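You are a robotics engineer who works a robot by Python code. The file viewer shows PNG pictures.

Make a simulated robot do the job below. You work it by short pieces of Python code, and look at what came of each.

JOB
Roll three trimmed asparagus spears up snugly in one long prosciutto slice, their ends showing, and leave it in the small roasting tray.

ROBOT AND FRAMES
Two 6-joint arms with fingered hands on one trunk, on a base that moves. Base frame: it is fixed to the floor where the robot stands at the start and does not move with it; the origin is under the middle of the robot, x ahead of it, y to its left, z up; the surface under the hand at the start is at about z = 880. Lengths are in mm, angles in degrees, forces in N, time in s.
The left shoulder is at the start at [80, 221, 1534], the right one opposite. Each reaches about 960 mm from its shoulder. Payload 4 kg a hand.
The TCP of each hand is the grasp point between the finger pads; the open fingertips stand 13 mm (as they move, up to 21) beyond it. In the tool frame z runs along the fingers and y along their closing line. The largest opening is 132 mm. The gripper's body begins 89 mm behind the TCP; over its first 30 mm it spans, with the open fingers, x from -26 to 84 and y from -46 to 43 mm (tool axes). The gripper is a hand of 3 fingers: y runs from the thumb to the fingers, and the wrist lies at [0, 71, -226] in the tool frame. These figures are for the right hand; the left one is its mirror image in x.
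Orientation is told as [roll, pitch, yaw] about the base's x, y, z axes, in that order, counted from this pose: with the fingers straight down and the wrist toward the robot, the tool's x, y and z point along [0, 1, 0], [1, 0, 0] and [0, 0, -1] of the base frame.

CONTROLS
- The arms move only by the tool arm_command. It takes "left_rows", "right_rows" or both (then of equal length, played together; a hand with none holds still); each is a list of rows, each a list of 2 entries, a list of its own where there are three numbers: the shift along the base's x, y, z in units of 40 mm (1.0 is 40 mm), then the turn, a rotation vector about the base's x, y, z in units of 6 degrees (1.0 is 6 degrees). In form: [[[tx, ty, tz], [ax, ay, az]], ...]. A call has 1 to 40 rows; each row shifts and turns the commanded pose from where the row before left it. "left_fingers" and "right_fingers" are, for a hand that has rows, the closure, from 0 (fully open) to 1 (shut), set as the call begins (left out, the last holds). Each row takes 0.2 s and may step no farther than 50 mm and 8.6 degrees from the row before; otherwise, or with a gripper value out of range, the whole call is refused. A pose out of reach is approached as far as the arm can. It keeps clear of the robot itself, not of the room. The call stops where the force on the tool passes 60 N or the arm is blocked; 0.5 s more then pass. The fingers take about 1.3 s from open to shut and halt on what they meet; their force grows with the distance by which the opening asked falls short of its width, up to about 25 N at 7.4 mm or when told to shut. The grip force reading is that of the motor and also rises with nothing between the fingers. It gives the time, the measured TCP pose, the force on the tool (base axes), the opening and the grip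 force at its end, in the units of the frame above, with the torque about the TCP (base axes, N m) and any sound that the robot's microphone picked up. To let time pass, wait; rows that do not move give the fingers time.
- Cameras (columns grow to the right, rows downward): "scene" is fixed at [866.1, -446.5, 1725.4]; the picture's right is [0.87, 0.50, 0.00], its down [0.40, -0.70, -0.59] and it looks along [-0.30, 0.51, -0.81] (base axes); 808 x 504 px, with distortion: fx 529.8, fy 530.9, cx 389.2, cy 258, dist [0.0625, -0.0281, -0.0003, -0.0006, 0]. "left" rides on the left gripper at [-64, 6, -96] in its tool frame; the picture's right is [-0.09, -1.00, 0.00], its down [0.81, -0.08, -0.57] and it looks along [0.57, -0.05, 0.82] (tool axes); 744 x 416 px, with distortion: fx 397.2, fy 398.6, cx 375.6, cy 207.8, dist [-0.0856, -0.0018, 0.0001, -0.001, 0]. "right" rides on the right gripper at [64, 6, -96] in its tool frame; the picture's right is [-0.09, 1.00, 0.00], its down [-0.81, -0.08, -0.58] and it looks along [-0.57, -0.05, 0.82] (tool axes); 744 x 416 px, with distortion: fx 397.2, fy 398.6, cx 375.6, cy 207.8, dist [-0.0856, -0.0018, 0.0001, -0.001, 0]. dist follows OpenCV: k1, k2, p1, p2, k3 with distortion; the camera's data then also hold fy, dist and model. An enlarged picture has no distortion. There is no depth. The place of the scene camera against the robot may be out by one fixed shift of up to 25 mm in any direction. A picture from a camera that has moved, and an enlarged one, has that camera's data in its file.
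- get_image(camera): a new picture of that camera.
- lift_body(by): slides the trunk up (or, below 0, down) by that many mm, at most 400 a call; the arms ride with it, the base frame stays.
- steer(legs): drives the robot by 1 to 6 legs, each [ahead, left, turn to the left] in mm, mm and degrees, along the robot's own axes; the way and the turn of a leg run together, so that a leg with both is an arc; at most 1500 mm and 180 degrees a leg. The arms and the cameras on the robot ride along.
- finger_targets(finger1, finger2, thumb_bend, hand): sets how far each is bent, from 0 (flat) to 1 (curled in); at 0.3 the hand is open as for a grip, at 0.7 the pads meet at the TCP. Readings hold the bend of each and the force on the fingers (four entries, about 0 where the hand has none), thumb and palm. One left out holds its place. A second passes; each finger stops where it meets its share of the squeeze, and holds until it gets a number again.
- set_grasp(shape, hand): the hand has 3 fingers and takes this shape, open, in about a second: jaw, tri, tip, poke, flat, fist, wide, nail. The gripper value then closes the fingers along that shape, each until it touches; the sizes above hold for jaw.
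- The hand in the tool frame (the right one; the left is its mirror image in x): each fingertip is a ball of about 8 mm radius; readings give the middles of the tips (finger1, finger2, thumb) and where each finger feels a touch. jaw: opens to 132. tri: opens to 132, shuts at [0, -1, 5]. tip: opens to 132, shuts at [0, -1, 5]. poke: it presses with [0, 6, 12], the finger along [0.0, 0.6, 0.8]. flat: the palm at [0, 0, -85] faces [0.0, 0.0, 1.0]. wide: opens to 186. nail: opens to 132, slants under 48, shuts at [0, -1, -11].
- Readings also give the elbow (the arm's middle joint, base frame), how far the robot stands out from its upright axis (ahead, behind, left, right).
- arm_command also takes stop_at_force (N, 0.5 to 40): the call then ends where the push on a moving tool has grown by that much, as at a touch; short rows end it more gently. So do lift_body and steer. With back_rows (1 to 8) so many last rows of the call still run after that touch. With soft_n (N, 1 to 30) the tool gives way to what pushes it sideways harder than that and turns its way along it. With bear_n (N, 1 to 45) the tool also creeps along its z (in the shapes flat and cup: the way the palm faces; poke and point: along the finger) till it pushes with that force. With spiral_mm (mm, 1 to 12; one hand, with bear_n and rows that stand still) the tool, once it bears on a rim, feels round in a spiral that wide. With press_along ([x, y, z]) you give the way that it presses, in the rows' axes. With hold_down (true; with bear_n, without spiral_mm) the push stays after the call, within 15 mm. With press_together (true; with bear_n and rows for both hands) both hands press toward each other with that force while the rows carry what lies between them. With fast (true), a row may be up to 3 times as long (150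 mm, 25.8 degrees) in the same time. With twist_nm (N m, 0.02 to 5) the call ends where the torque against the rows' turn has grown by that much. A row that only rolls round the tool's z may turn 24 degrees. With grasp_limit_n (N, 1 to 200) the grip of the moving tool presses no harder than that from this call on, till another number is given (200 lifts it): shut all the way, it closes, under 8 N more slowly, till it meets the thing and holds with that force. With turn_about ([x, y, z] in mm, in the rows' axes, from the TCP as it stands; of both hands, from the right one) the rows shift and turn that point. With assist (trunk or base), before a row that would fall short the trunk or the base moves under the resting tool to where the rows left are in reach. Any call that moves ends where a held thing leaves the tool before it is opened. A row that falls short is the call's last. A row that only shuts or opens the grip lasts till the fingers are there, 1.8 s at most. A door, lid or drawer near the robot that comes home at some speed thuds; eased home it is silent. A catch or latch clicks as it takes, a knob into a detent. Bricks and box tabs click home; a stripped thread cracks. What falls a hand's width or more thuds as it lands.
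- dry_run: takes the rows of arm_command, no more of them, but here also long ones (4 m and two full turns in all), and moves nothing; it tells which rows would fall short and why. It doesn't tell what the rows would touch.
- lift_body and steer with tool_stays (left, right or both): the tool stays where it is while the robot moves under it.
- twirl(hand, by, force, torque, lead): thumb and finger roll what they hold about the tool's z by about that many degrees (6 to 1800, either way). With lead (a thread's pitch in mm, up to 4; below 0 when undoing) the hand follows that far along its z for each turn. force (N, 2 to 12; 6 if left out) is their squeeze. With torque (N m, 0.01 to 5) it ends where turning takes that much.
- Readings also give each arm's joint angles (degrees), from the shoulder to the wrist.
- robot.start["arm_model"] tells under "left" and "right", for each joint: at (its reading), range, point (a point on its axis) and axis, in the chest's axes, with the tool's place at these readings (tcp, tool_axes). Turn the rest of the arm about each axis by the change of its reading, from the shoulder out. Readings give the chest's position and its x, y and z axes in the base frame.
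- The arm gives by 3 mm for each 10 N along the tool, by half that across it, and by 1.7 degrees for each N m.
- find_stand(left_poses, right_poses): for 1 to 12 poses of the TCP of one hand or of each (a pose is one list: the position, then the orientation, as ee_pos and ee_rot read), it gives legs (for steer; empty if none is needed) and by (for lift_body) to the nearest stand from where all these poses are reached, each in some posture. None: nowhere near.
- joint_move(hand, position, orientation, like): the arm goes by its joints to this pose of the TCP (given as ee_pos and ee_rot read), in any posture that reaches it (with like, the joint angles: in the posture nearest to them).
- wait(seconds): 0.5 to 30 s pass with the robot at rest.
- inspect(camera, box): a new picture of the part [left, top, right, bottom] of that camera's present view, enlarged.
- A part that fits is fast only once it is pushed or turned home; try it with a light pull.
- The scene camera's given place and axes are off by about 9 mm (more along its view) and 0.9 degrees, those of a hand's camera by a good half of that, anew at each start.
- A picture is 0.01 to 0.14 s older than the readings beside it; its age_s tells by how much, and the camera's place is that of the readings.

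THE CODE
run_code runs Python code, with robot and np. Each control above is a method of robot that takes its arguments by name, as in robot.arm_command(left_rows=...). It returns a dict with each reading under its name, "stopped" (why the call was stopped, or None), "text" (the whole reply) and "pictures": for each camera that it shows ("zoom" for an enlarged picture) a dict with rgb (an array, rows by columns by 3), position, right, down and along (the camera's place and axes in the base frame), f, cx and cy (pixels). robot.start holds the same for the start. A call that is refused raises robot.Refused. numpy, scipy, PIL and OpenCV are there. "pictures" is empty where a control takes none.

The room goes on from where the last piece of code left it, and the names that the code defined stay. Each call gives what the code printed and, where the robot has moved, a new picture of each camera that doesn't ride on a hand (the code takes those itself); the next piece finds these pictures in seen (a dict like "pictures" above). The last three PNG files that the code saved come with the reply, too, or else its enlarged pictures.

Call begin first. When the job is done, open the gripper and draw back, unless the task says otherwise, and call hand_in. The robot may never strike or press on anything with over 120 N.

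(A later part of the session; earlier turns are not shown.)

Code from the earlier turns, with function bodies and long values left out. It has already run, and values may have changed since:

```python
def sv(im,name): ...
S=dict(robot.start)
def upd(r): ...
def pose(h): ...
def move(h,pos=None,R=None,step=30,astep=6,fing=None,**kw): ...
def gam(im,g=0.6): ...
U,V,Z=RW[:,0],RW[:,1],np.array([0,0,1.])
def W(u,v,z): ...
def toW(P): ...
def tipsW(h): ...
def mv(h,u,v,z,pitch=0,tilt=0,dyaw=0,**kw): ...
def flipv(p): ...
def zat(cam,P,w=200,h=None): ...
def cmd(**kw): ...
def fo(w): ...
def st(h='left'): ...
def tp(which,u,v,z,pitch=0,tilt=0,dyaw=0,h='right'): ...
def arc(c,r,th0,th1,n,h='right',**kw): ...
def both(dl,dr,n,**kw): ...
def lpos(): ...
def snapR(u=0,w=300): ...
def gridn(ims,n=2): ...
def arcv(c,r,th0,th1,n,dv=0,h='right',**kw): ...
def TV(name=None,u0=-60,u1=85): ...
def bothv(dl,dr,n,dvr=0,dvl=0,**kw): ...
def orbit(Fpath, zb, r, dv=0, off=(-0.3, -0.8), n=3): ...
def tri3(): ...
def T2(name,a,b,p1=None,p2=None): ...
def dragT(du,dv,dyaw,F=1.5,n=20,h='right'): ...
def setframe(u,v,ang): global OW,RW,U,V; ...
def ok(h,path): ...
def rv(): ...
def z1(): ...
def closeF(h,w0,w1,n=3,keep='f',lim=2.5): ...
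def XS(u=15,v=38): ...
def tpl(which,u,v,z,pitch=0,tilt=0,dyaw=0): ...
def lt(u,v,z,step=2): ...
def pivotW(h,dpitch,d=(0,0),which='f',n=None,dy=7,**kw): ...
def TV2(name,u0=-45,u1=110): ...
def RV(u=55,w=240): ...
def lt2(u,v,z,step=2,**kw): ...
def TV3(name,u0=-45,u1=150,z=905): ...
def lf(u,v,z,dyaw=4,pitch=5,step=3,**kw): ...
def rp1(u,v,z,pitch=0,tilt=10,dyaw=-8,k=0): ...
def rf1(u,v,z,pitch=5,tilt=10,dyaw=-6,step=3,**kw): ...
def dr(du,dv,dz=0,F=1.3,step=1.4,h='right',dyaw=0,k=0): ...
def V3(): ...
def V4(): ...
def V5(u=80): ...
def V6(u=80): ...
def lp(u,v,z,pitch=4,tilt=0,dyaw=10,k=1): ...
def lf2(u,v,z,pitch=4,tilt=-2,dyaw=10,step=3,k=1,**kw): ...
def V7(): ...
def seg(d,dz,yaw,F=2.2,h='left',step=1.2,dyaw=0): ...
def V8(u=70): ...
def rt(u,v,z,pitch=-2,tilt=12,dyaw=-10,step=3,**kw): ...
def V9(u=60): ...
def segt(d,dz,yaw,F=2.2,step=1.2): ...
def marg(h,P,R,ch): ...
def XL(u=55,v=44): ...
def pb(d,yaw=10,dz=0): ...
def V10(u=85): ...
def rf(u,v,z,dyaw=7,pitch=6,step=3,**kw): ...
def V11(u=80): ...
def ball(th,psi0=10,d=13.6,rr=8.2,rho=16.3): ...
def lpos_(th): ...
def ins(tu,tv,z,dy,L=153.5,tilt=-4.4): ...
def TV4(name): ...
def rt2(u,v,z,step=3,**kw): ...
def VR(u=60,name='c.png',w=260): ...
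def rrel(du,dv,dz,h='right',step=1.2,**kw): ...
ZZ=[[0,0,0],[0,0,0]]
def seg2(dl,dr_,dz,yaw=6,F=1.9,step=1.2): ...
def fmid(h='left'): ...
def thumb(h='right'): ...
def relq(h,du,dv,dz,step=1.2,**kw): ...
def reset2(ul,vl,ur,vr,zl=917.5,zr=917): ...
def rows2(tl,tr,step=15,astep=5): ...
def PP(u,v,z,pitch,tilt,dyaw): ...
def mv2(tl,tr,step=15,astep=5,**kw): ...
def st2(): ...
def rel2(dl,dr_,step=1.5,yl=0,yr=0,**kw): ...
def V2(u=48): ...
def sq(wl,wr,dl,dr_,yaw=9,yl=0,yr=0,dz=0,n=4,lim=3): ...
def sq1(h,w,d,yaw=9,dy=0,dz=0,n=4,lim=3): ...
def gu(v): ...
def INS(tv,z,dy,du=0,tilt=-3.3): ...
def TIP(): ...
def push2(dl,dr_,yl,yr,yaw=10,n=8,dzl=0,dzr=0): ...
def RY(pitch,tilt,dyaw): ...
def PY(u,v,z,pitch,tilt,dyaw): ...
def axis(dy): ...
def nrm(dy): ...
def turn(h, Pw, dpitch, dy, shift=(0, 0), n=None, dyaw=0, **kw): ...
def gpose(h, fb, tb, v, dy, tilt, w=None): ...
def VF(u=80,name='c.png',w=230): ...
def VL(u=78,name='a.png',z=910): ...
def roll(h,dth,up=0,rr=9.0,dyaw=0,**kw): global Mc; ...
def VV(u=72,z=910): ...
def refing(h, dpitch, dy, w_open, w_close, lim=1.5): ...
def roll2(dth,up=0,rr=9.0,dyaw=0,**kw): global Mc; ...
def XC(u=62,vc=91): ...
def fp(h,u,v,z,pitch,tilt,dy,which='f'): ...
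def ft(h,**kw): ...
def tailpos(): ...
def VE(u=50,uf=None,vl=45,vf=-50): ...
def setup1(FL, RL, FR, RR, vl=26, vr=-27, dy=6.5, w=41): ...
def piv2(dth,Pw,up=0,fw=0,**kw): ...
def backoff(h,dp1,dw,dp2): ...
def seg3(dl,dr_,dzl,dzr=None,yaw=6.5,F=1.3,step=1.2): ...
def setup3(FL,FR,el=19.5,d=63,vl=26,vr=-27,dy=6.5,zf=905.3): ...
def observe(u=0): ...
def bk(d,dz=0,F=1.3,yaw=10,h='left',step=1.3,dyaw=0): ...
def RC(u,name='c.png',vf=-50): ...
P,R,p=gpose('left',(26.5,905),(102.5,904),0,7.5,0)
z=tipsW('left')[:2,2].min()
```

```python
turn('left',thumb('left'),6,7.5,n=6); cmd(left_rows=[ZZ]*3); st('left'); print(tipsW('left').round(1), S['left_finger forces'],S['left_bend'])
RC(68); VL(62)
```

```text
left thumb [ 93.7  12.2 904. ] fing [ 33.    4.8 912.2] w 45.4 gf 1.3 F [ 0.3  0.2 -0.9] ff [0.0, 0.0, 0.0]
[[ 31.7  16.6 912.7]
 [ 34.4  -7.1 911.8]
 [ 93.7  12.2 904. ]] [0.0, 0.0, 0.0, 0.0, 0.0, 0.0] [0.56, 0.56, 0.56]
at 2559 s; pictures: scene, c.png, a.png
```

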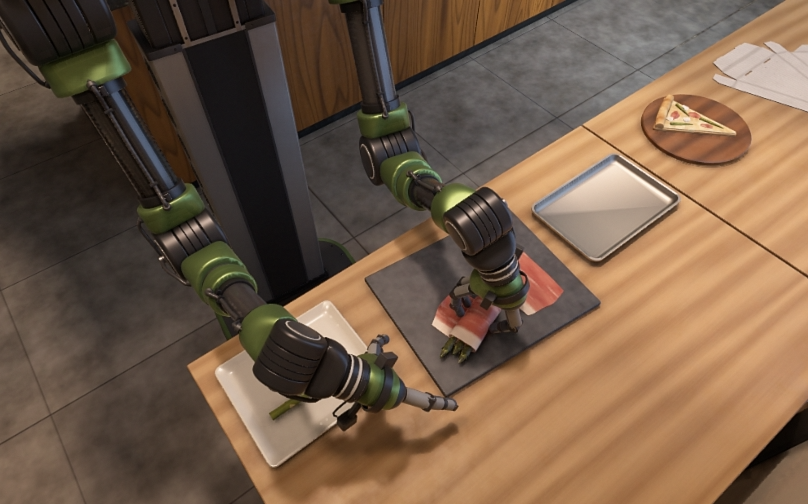

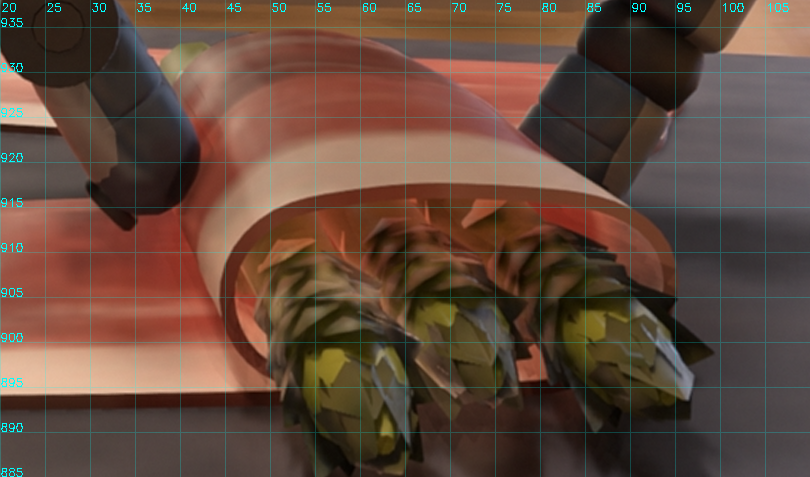

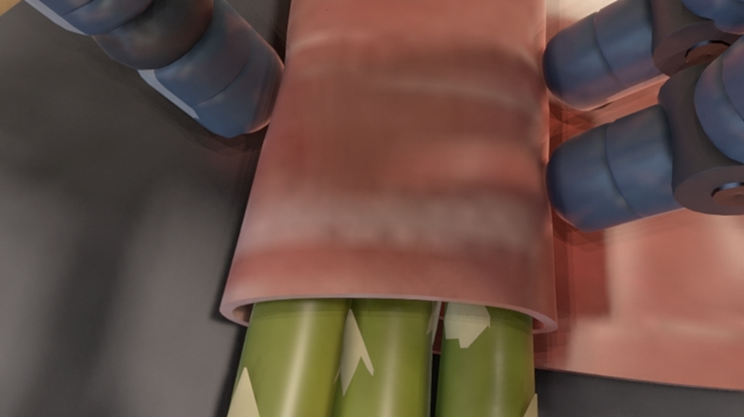

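```python
turn('left',thumb('left'),-6.5,7.5,n=6); st('left')
turn('left',fmid('left'),-8,7.5,n=8); cmd(left_rows=[ZZ]*3); st('left'); print(tipsW('left').round(1), S['left_finger forces'],S['left_bend'])
RC(68); VL(62)
```

```text
left thumb [ 92.4  11.4 905.1] fing [ 31.2   3.9 906.6] w 45.5 gf 1.5 F [-0.6 -0.2  2.3] ff [0.0, 0.0, 0.0]
left thumb [ 89.6  10.8 913.1] fing [ 32.    3.3 905.4] w 42.4 gf 1.4 F [-0.6  0.4  1.7] ff [0.0, 0.0, 0.0]
[[ 30.5  15.3 905.3]
 [ 33.4  -8.6 905.5]
 [ 89.6  10.8 913.1]] [0.0, 0.0, 0.0, 0.0, 0.0, 0.0] [0.57, 0.57, 0.57]
at 2563 s; pictures: scene, c.png, a.png
```

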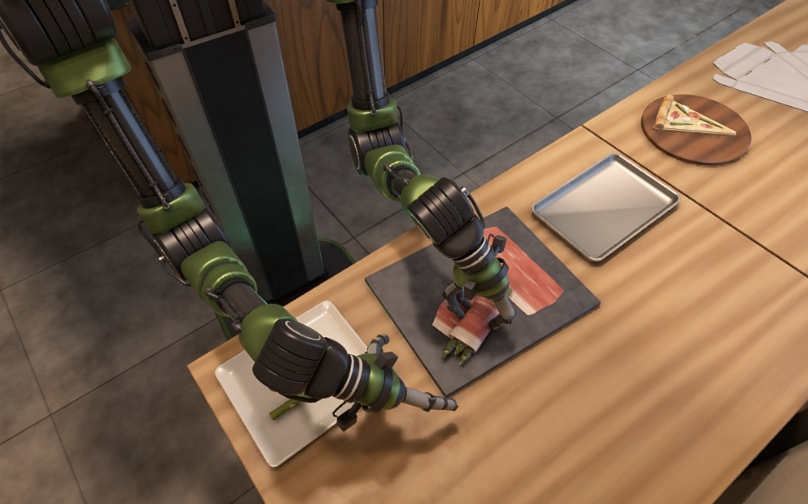

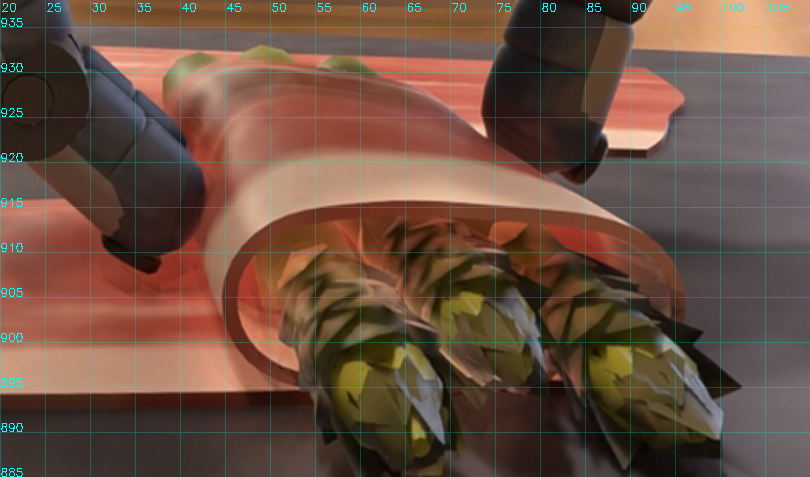

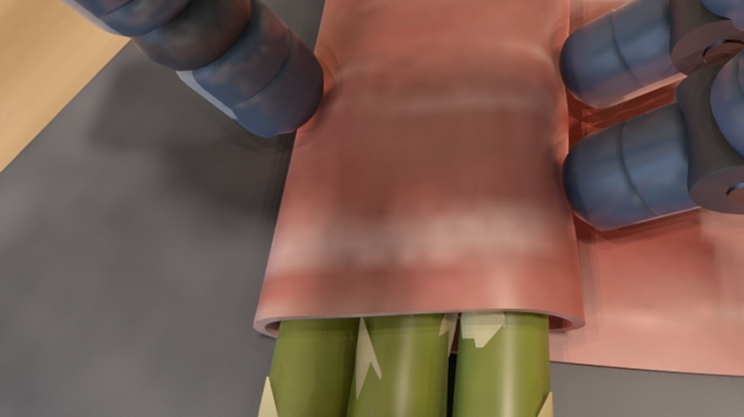

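```python
sq1('left',56,0,yaw=7.5,dz=2,lim=4,n=5); relq('left',0,0,26,5)
cmd(left_rows=[ZZ]*4,left_fingers=fo(45))
move('left',*fp('left',59,6,936,14,0,7.5),step=5,astep=4,stop_at_force=3)
move('left',*fp('left',59,6,925,14,0,7.5),step=2.5,astep=4,stop_at_force=2.5)
r=cmd(left_rows=[ZZ]*7,bear_n=2.0,press_along=[0,0,-1]); st('left')
seg(14,0,7.5,F=2.2); st('left')
RC(62); VL(55)
```

```text
left thumb [119.3  13.5 905.9] fing [ 58.3   5.3 920.2] w 46.0 gf 0.0 F [-0.1 -0.3  0.7] ff [0.0, 0.0, 0.0]
[[43.8, 15.6, 920.3], [47.1, -8.5, 919.6]] F [-0.8 -0.5  2.1]
left thumb [106.4  11.6 905.5] fing [ 45.5   3.5 919.9] w 46.1 gf 0.1 F [-0.8 -0.5  2.1] ff [0.0, 0.0, 0.0]
at 2576 s; pictures: scene, c.png, a.png
```

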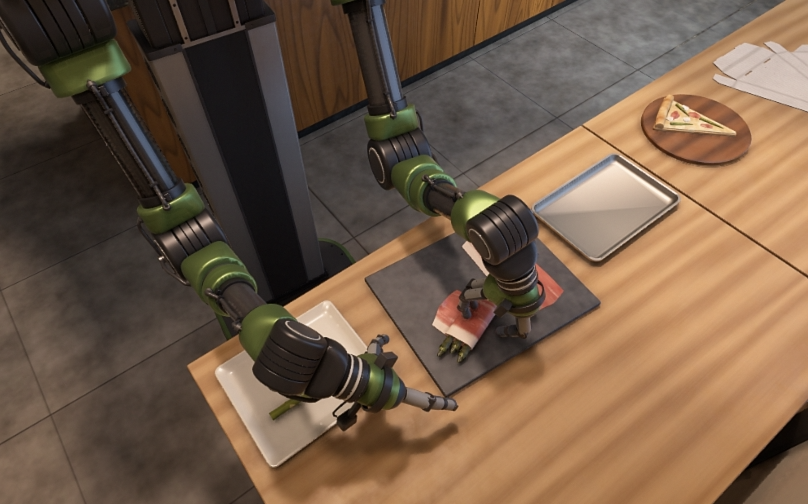

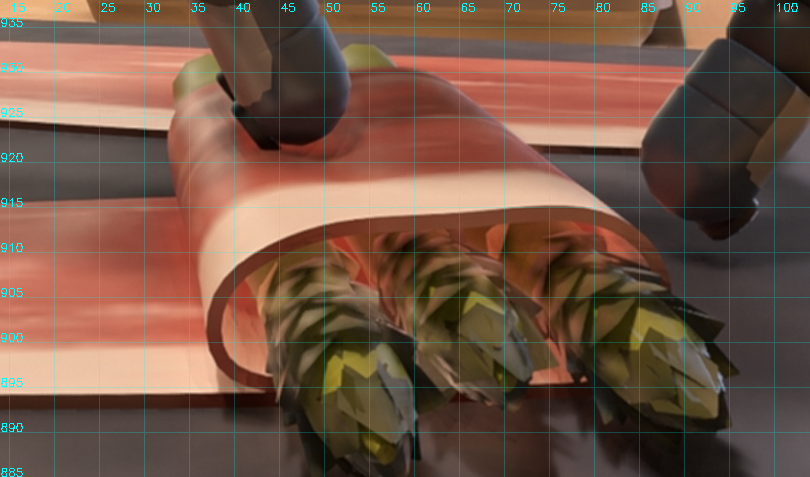

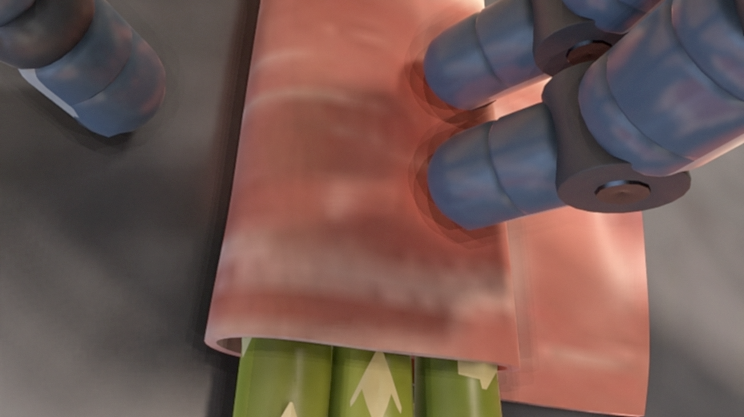

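```python
seg(11,0,7.5,F=2.2); st('left')
RC(56); VL(50)
```

```text
[[34.0, 15.1, 919.6], [37.9, -9.2, 919.7]] F [-0.1 -0.3  0.5]
left thumb [ 96.   10.8 904.6] fing [ 36.    2.9 919.7] w 45.8 gf 0.0 F [-0.1 -0.3  0.5] ff [0.0, 0.0, 0.0]
at 2578 s; pictures: scene, c.png, a.png
```

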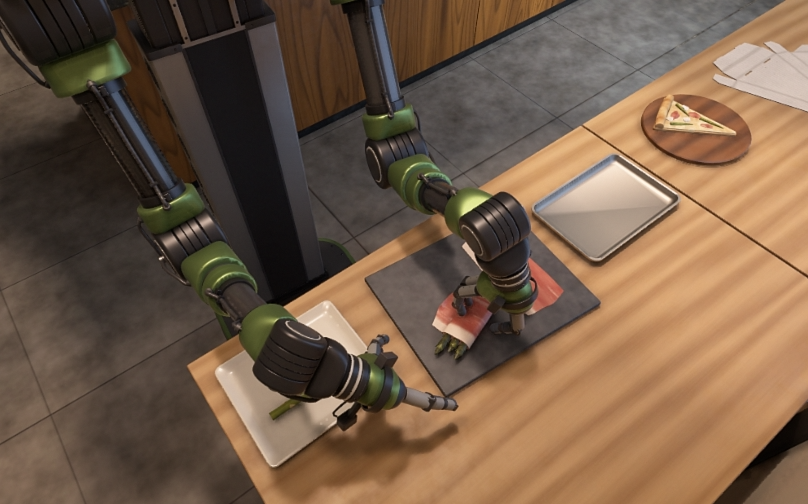

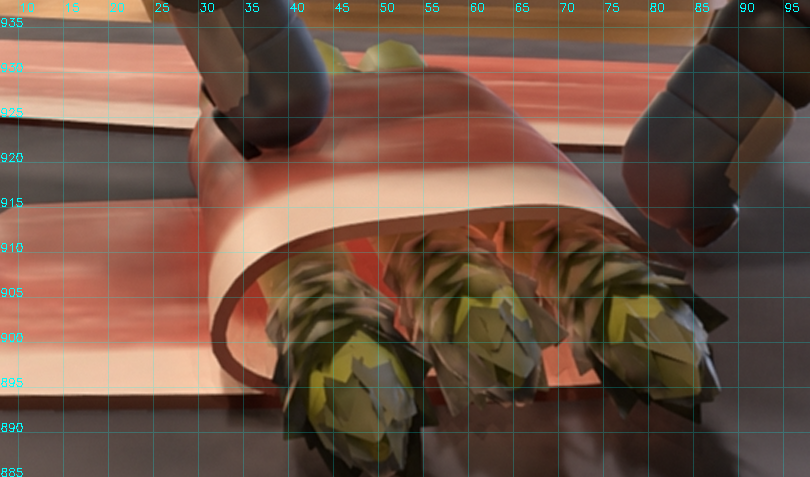

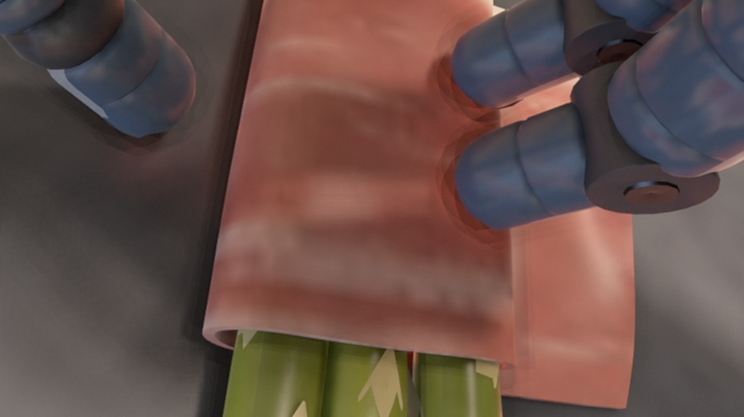

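```python
r=cmd(left_rows=[ZZ]*5,bear_n=2.0,press_along=[0,0,-1]); print(S['left_bend'])
ft('left',thumb_bend=0.645); upd(robot.wait(seconds=1)); st('left')
t=thumb('left'); f=fmid('left'); dp=np.degrees((t[2]-902.6)/(t[0]-f[0])); print(dp)
turn('left',fmid('left'),dp,7.5,stop_at_force=2.5); st('left')
RC(56); VL(50)
```

```text
[0.56, 0.56, 0.56]
left thumb [ 83.6   9.5 908.8] fing [ 33.3   2.6 919.5] w 38.5 gf 0.0 F [ 1.2 -0.2  2.9] ff [0.1, 0.0, 0.0]
[0.56, 0.56, 0.63] [[-12.1, 30.6, 6.0], [12.0, 31.1, 5.9], [-0.3, -21.0, 4.0]]
left thumb [ 82.4   8.7 909.1] fing [ 33.4   2.6 919.5] w 37.3 gf 0.0 F [-0.7  0.6  2.6] ff [0.1, 0.0, 0.1]
7.649908638922497
NOTE: ["stopped in row 6 (left hand): the force on the tool changed by as much as was asked; the commanded pose now lies on the row's line, as far along as the tool got"]
left thumb [ 80.8   8.6 905.1] fing [ 33.    2.7 920.1] w 37.6 gf 0.0 F [0.7 0.8 0.5] ff [0.0, 0.1, 0.0]
at 2585 s; pictures: scene, c.png, a.png
```

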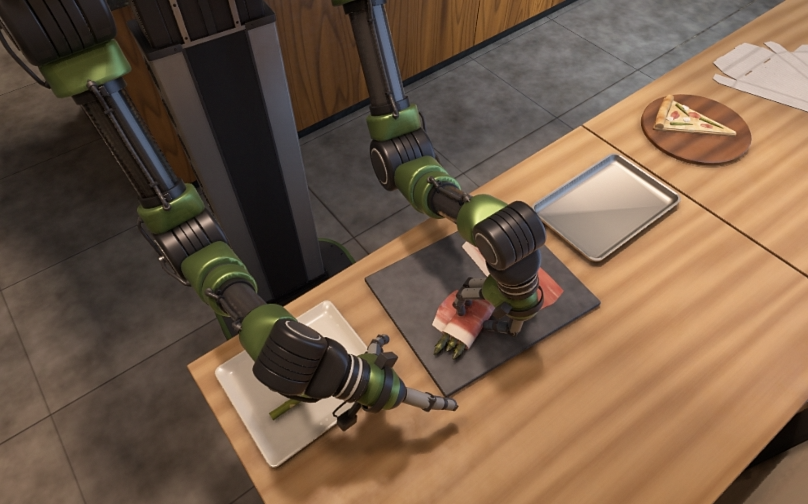

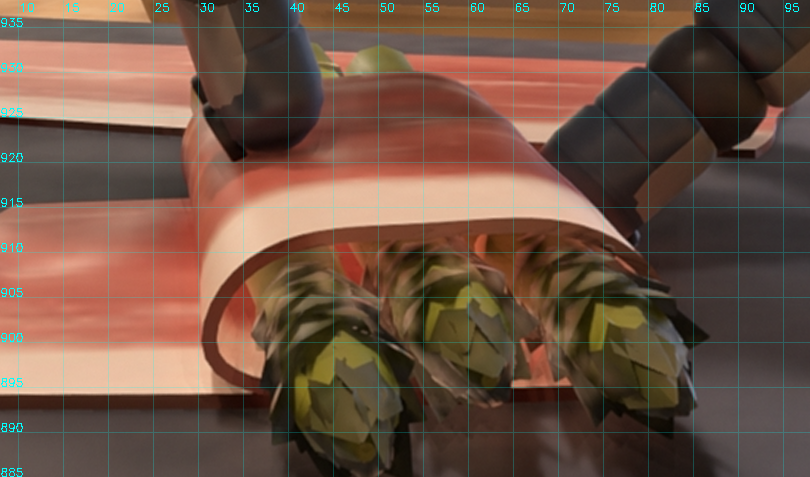

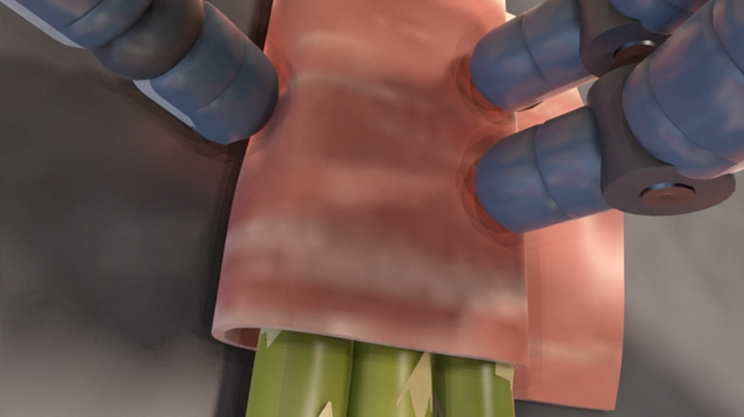

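```python
sq1('left',54,0,yaw=7.5,dz=4,lim=4,n=5); relq('left',0,0,22,5)
P,R,p=gpose('left',(13,905),(84,902.8),7,7.5,0); print(toW(P),p)
move('left',P+Z*30,R,step=6,astep=4,stop_at_force=3); st('left')
t=thumb('left'); f=fmid('left'); dp=np.degrees((t[2]-f[2]+2.2)/(t[0]-f[0])); print(dp)
turn('left',fmid('left'),dp,7.5); move('left',pose('left')[0]-Z*18,pose('left')[1],step=4,astep=4,stop_at_force=3); st('left')
RC(54); VL(48)
```

```text
[ 48.4   7.  908.6] 4.446658911434169
left thumb [ 82.4  11.9 932.3] fing [ 12.2   2.7 937.1] w 54.2 gf 0.1 F [ 0.7  0.2 -1.4] ff [0.0, 0.0, 0.0]
-2.0967822063853916
left thumb [ 83.9  12.3 916.4] fing [ 13.6   3.1 918.2] w 54.2 gf 0.0 F [ 0.2 -0.2  0.1] ff [0.1, 0.1, 0.0]
at 2593 s; pictures: scene, c.png, a.png
```

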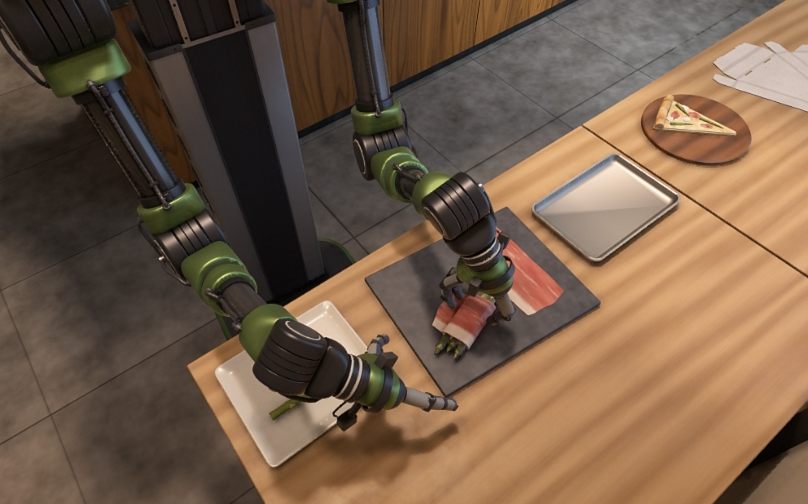

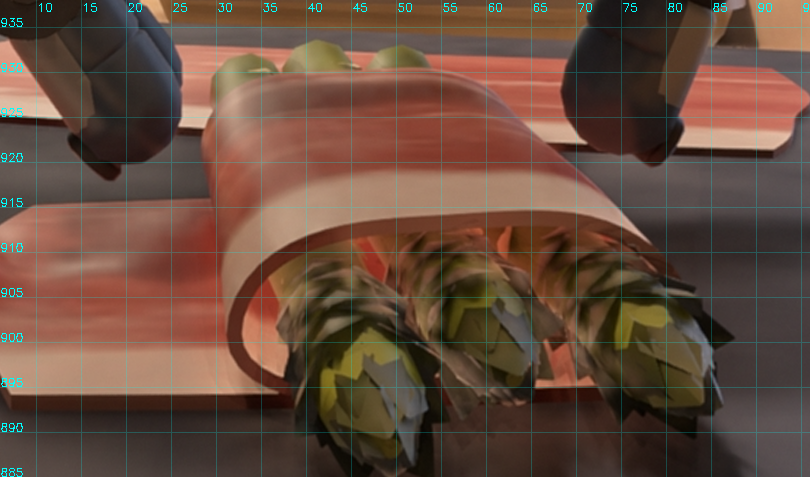

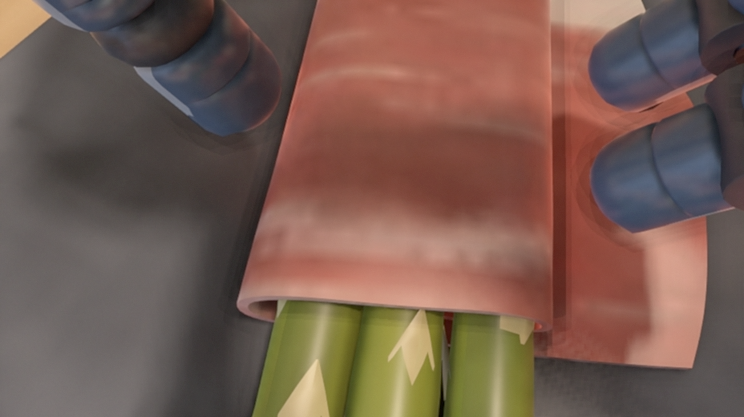

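```python
turn('left',fmid('left'),1.2,7.5)
relq('left',0.5,2,-9,2.5,stop_at_force=2.5); t=thumb('left'); relq('left',0,0,902.6-t[2],1.0,stop_at_force=2.0); st('left')
sq1('left',46,0,yaw=7.5,lim=3,n=5); st('left')
sq1('left',40,0,yaw=7.5,lim=4,n=7); st('left'); print(tipsW('left').round(1))
RC(54); VL(48)
```

```text
left thumb [ 84.6  15.6 902.5] fing [ 14.4   6.2 905.9] w 54.2 gf 0.0 F [-0.7  1.1  1.4] ff [0.0, 0.0, 1.6]
left thumb [ 80.4  14.1 903.3] fing [ 16.9   5.5 906. ] w 46.0 gf 0.6 F [-0.1 -0.3  1.4] ff [0.0, 0.0, 1.3]
left thumb [ 80.5  14.1 903.1] fing [ 18.7   5.6 905.9] w 45.7 gf 3.9 F [0.8 0.3 1.7] ff [0.0, 0.0, 0.7]
[[ 17.3  17.1 906.2]
 [ 20.2  -5.9 905.6]
 [ 80.5  14.1 903.1]]
at 2600 s; pictures: scene, c.png, a.png
```

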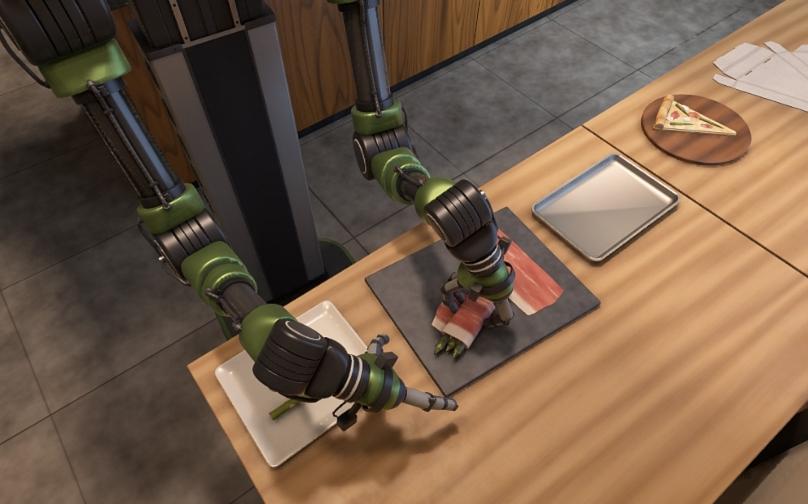

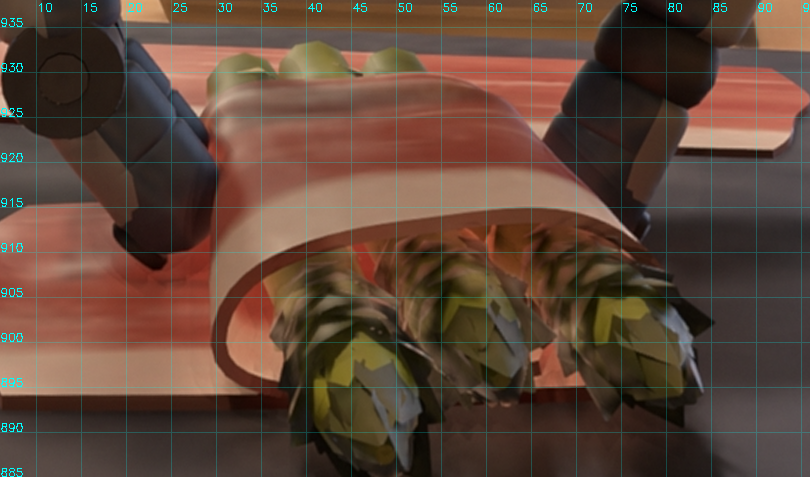

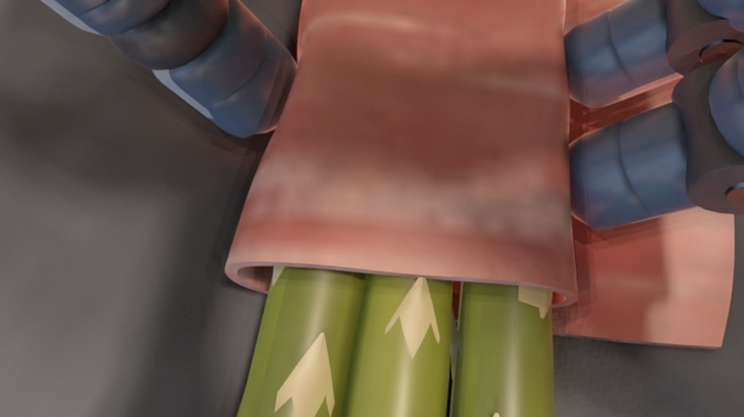

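```python
turn('left',fmid('left')+np.array([5,0,0]),-9,7.5,n=8); cmd(left_rows=[ZZ]*3); st('left'); print(tipsW('left').round(1))
RC(54); VL(48)
```

```text
left thumb [ 79.8  14.  911.3] fing [ 19.5   6.3 904.3] w 45.5 gf 4.1 F [-1.  -0.8 -1.2] ff [0.0, 0.0, 0.0]
[[ 18.1  17.7 904.6]
 [ 21.   -5.2 904. ]
 [ 79.8  14.  911.3]]
at 2603 s; pictures: scene, c.png, a.png
```

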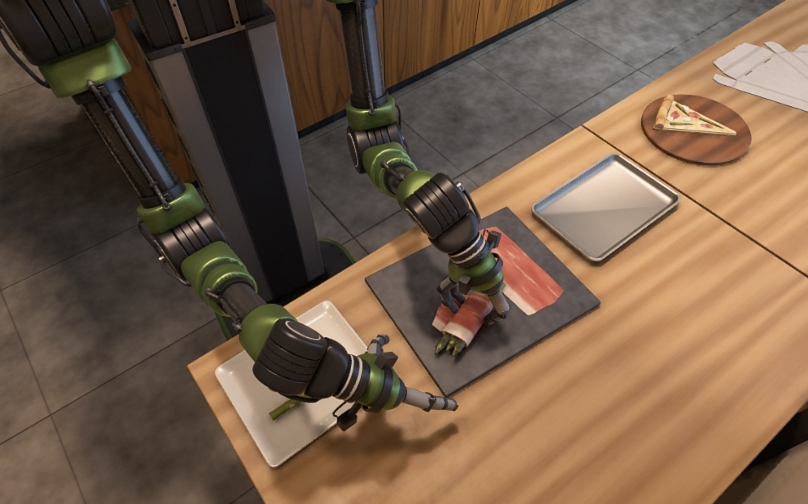

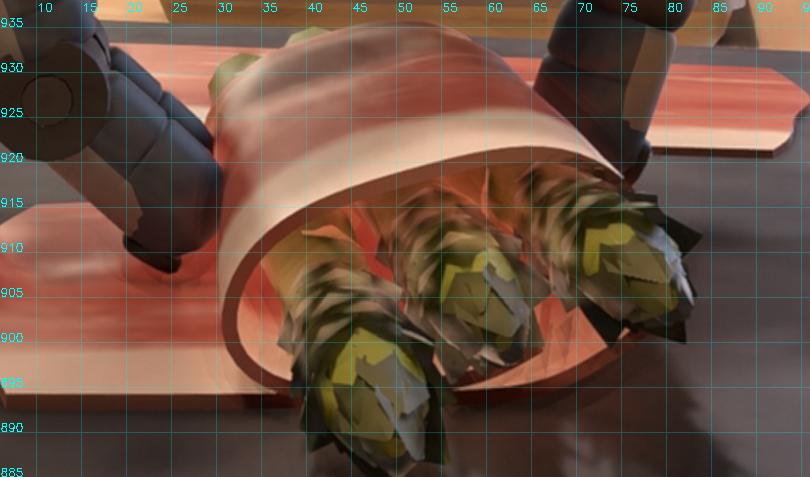

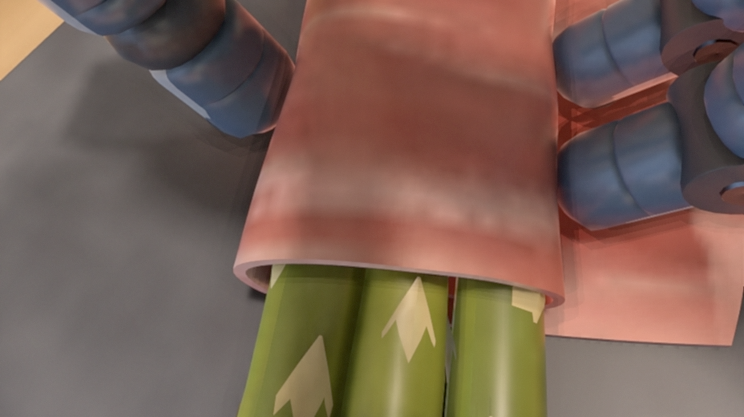

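```python
turn('left',fmid('left')+np.array([1,0,0]),-4,7.5,n=4); st('left')
def rt3(u,v,z,pitch=6,tilt=38,dy=-2,step=3,**kw): return move('right',*tp('t',u,v,z,pitch,tilt,dy),step=step,astep=5,**kw)
print(ok('right',[tp('t',52,-85,945,6,38,-2),tp('t',50,-5,936,6,38,-2),tp('t',50,-5,920,6,38,-2)]))
print(tipsW('right').round(1))
```

```text
left thumb [ 78.2  13.4 915.1] fing [ 18.5   5.8 904.1] w 45.2 gf 3.6 F [-0.2  0.1 -0.9] ff [0.0, 0.0, 0.1]
(6, 'every row is in reach')
[[ -17.9 -159.8  918.7]
 [ -20.8 -141.   934.4]
 [ 129.9 -155.7  938.1]]
at 2604 s; pictures: scene
```

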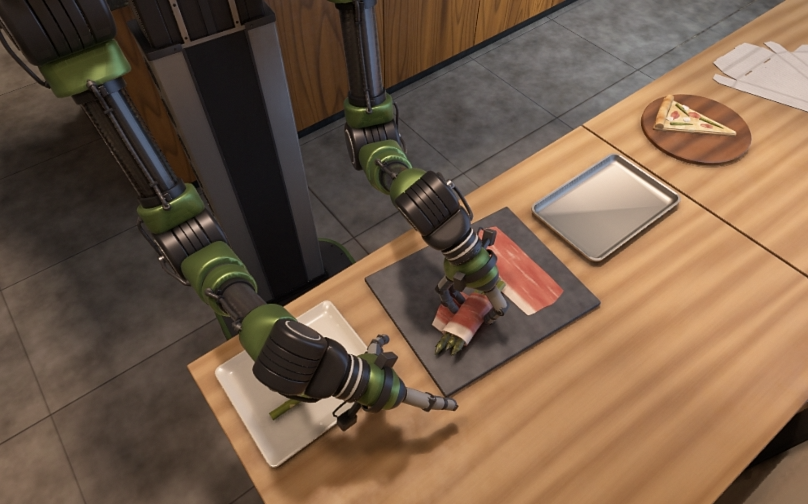

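```python
mv('right',40,-158,965,2,39,-2)
rt3(54,-95,952,step=10); rt3(52,-45,942,step=6,stop_at_force=2.5); st('right')
VL(48); sv(gam(zat('scene',W(30,-20,940),160)['rgb'],0.8) if False else gam(flipv(zat('right',W(48,-10,915),330)),0.8),'c.png')
```

```text
right thumb [ 53.7 -43.9 940.6] fing [-94.6 -40.3 960.3] w 131.6 gf 0.1 F [-0.4 -0.3 -0.6] ff [0.1, 0.0, 0.0]
at 2611 s; pictures: scene, a.png, c.png
```

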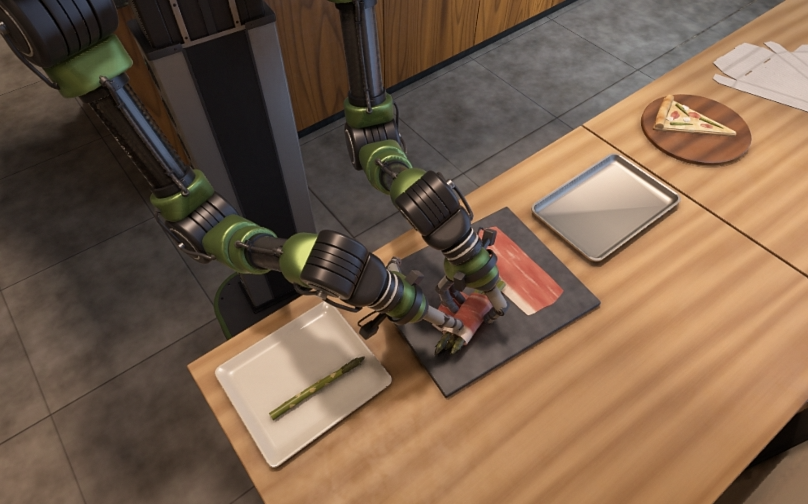

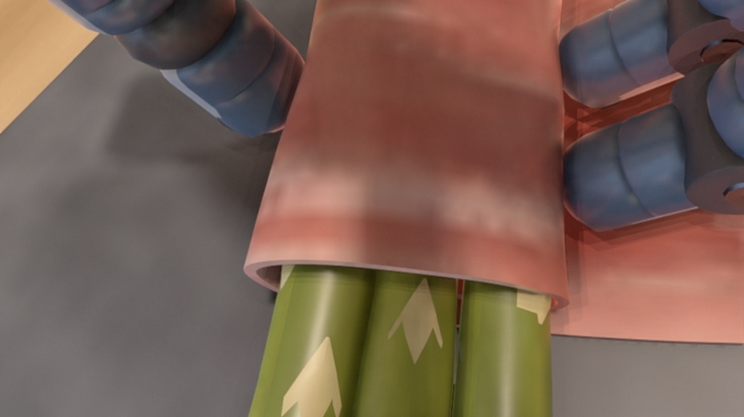

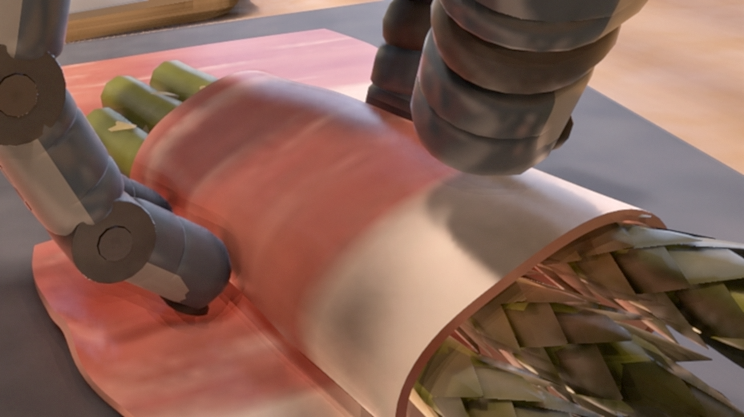

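```python
rt3(46,-4,937,step=4,stop_at_force=2.5); st('right')
rt3(47,-4,927,step=2,stop_at_force=3); st('right')
rt3(48,-4,921,step=1.2,stop_at_force=4); st('right'); st('left')
def RS(u=48,v=-10,w=330,name='c.png'): sv(gam(flipv(zat('right',W(u,v,912),w)),0.8),name)
VL(48); RS(48,-25)
```

```text
right thumb [ 44.5  -3.  936.9] fing [-103.9    0.4  955.8] w 131.6 gf 0.0 F [ 0.3 -0.   0. ] ff [0.0, 0.1, 0.0]
right thumb [ 47.5  -1.3 926.1] fing [-100.8    3.6  944.7] w 131.6 gf 0.1 F [-0.2 -0.9  0.6] ff [0.1, 0.0, 0.1]
right thumb [ 46.6  -4.5 920.5] fing [-100.3    0.5  938.1] w 131.6 gf 0.0 F [0.3 0.7 1.4] ff [0.1, 0.0, 0.1]
left thumb [ 76.8  13.4 914.5] fing [ 19.5   6.4 904.5] w 43.8 gf 4.0 F [ 1.5 -0.6  0.2] ff [0.0, 0.0, 0.1]
at 2618 s; pictures: scene, a.png, c.png
```

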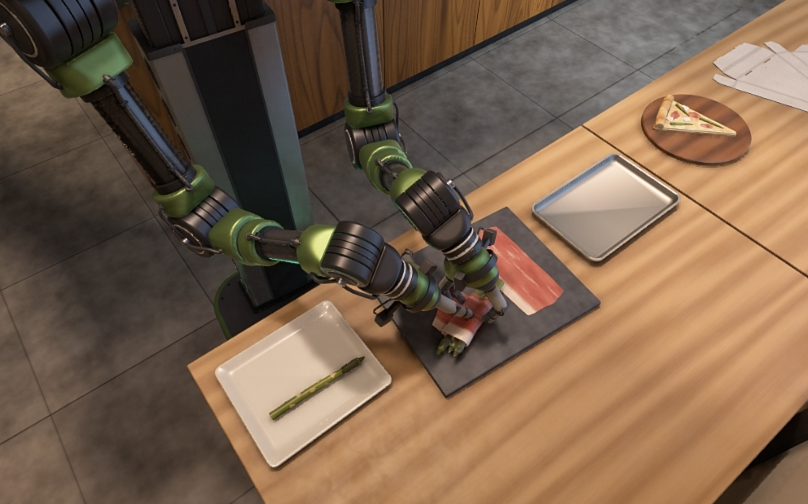

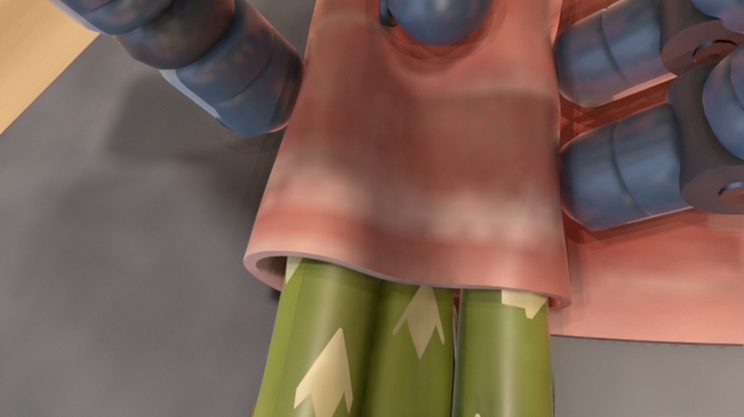

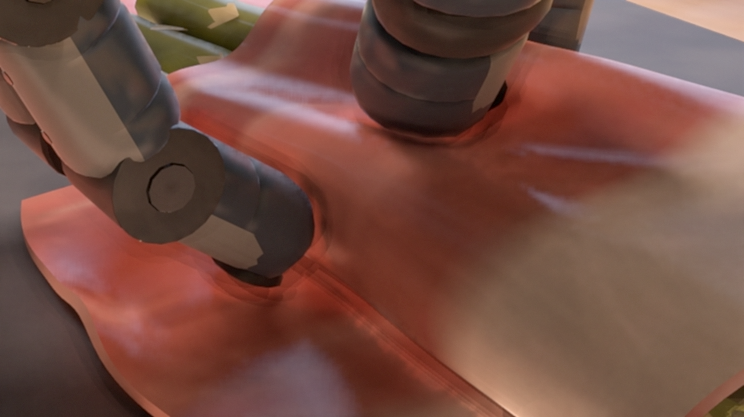

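```python
turn('left',fmid('left'),-2,7.5,n=3); st('left')
rt3(45,-6,940,step=3); rt3(50,-70,948,step=8); st('left')
mv('right',40,-158,965,2,39,-2); mv('right',45,-156,938,-6,40,-2)
RC(54); VL(48)
```

```text
left thumb [ 76.9  13.4 916.7] fing [ 20.3   6.2 904.5] w 42.2 gf 3.7 F [0.9 0.2 0.7] ff [0.0, 0.1, 0.1]
left thumb [ 76.5  13.8 917.7] fing [ 20.1   6.2 904.8] w 41.6 gf 3.8 F [-0.  -0.3  1. ] ff [0.1, 0.0, 0.1]
at 2627 s; pictures: scene, c.png, a.png
```

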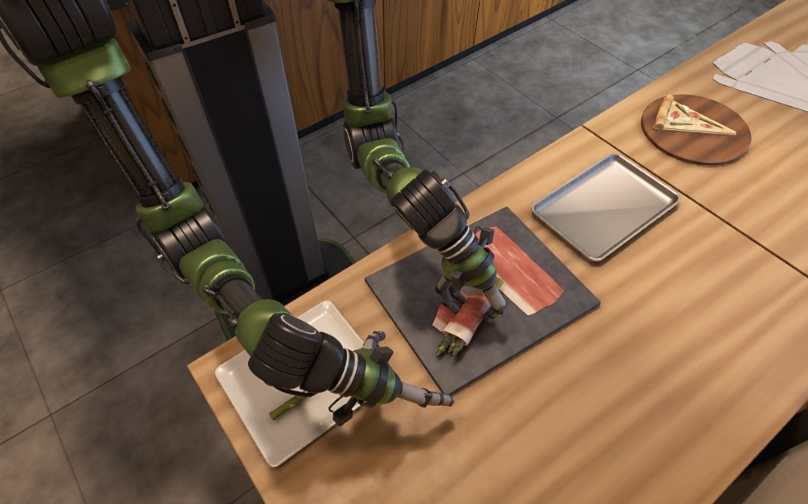

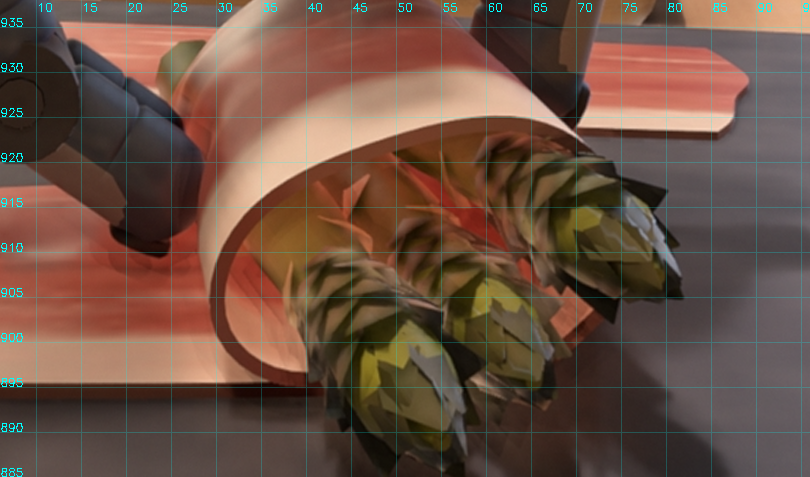

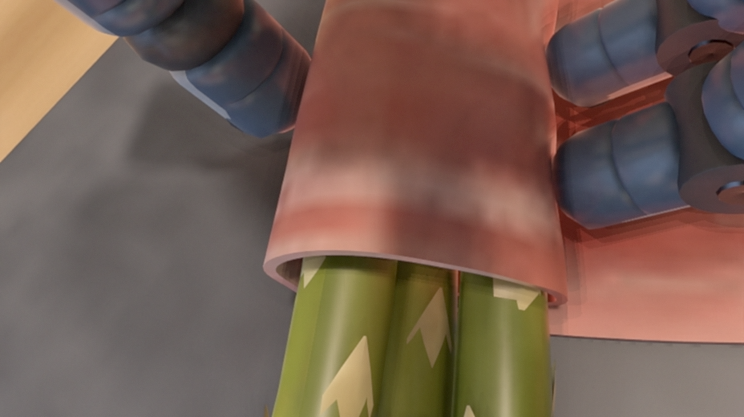

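```python
print(S['left_bend'])
turn('left',fmid('left'),-2.5,7.5,n=3)
ft('left',thumb_bend=0.625); upd(robot.wait(seconds=1)); st('left')
turn('left',fmid('left'),-3,7.5,n=3); st('left')
RC(52); VL(46)
```

```text
[0.58, 0.58, 0.57]
left thumb [ 75.8  13.2 920.2] fing [ 21.7   6.2 906.2] w 42.2 gf 0.0 F [ 0.4 -0.2  1.5] ff [0.1, 0.0, 0.0]
[0.58, 0.58, 0.6] [[-11.7, 28.4, 5.1], [11.9, 28.5, 5.1], [0.5, -27.8, 4.7]]
left thumb [ 70.3  12.7 918.7] fing [ 24.4   7.  906.9] w 34.7 gf 0.0 F [-0.5 -0.   0.1] ff [0.0, 0.0, 0.0]
left thumb [ 68.4  13.  919.4] fing [ 23.2   7.4 905. ] w 34.6 gf 0.0 F [ 0.5 -0.2  0.2] ff [0.0, 0.0, 0.1]
at 2631 s; pictures: scene, c.png, a.png
```

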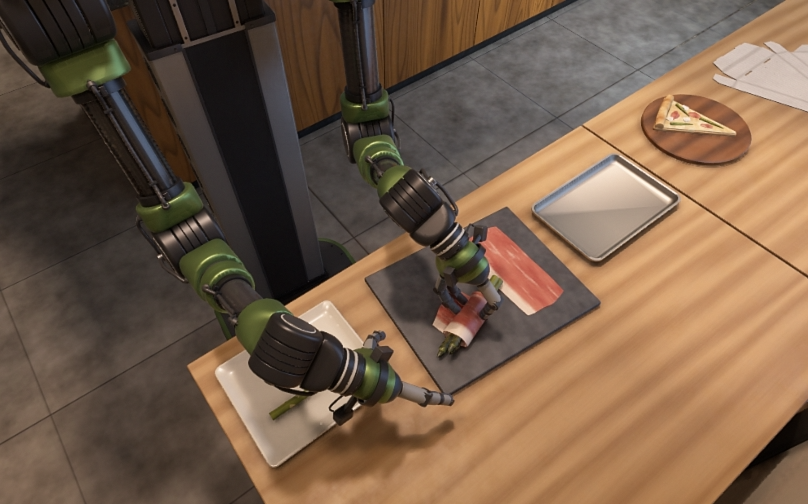

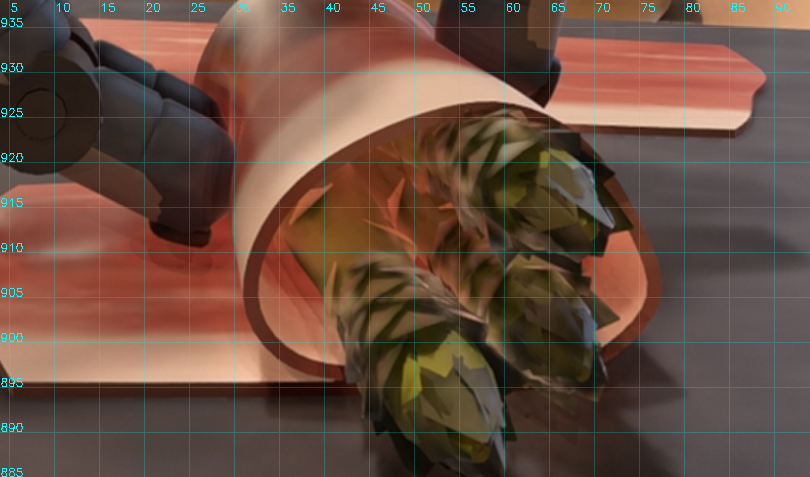

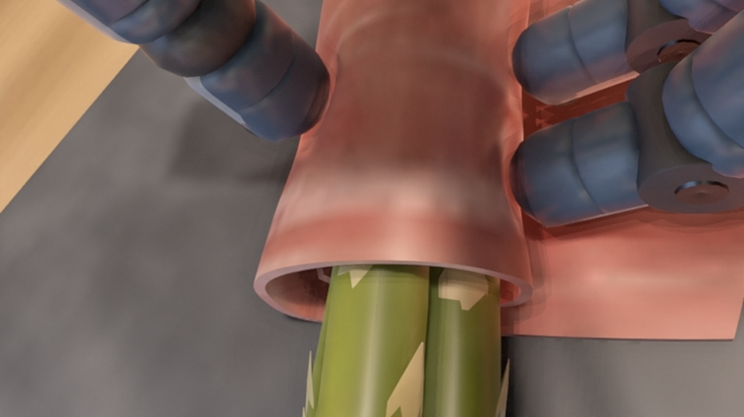

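```python
turn('left',fmid('left'),-2,7.5,n=3)
ft('left',thumb_bend=0.665); upd(robot.wait(seconds=1.5)); st('left'); print(S['left_bend'])
RC(52); VL(46)
```

```text
left thumb [ 63.9  11.7 919.5] fing [ 23.3   6.4 906.4] w 29.5 gf 0.0 F [ 0.1  0.3 -0.1] ff [0.1, 0.0, 0.0]
[0.6, 0.6, 0.66] [[-12.6, 24.7, 5.0], [12.2, 25.8, 4.1], [0.0, -17.7, 5.4]]
left thumb [ 61.5  11.7 920.3] fing [ 23.3   6.4 906.5] w 27.8 gf 0.1 F [-0.3  0.4  0.1] ff [0.1, 0.0, 0.1]
[0.6, 0.6, 0.66]
at 2635 s; pictures: scene, c.png, a.png
```

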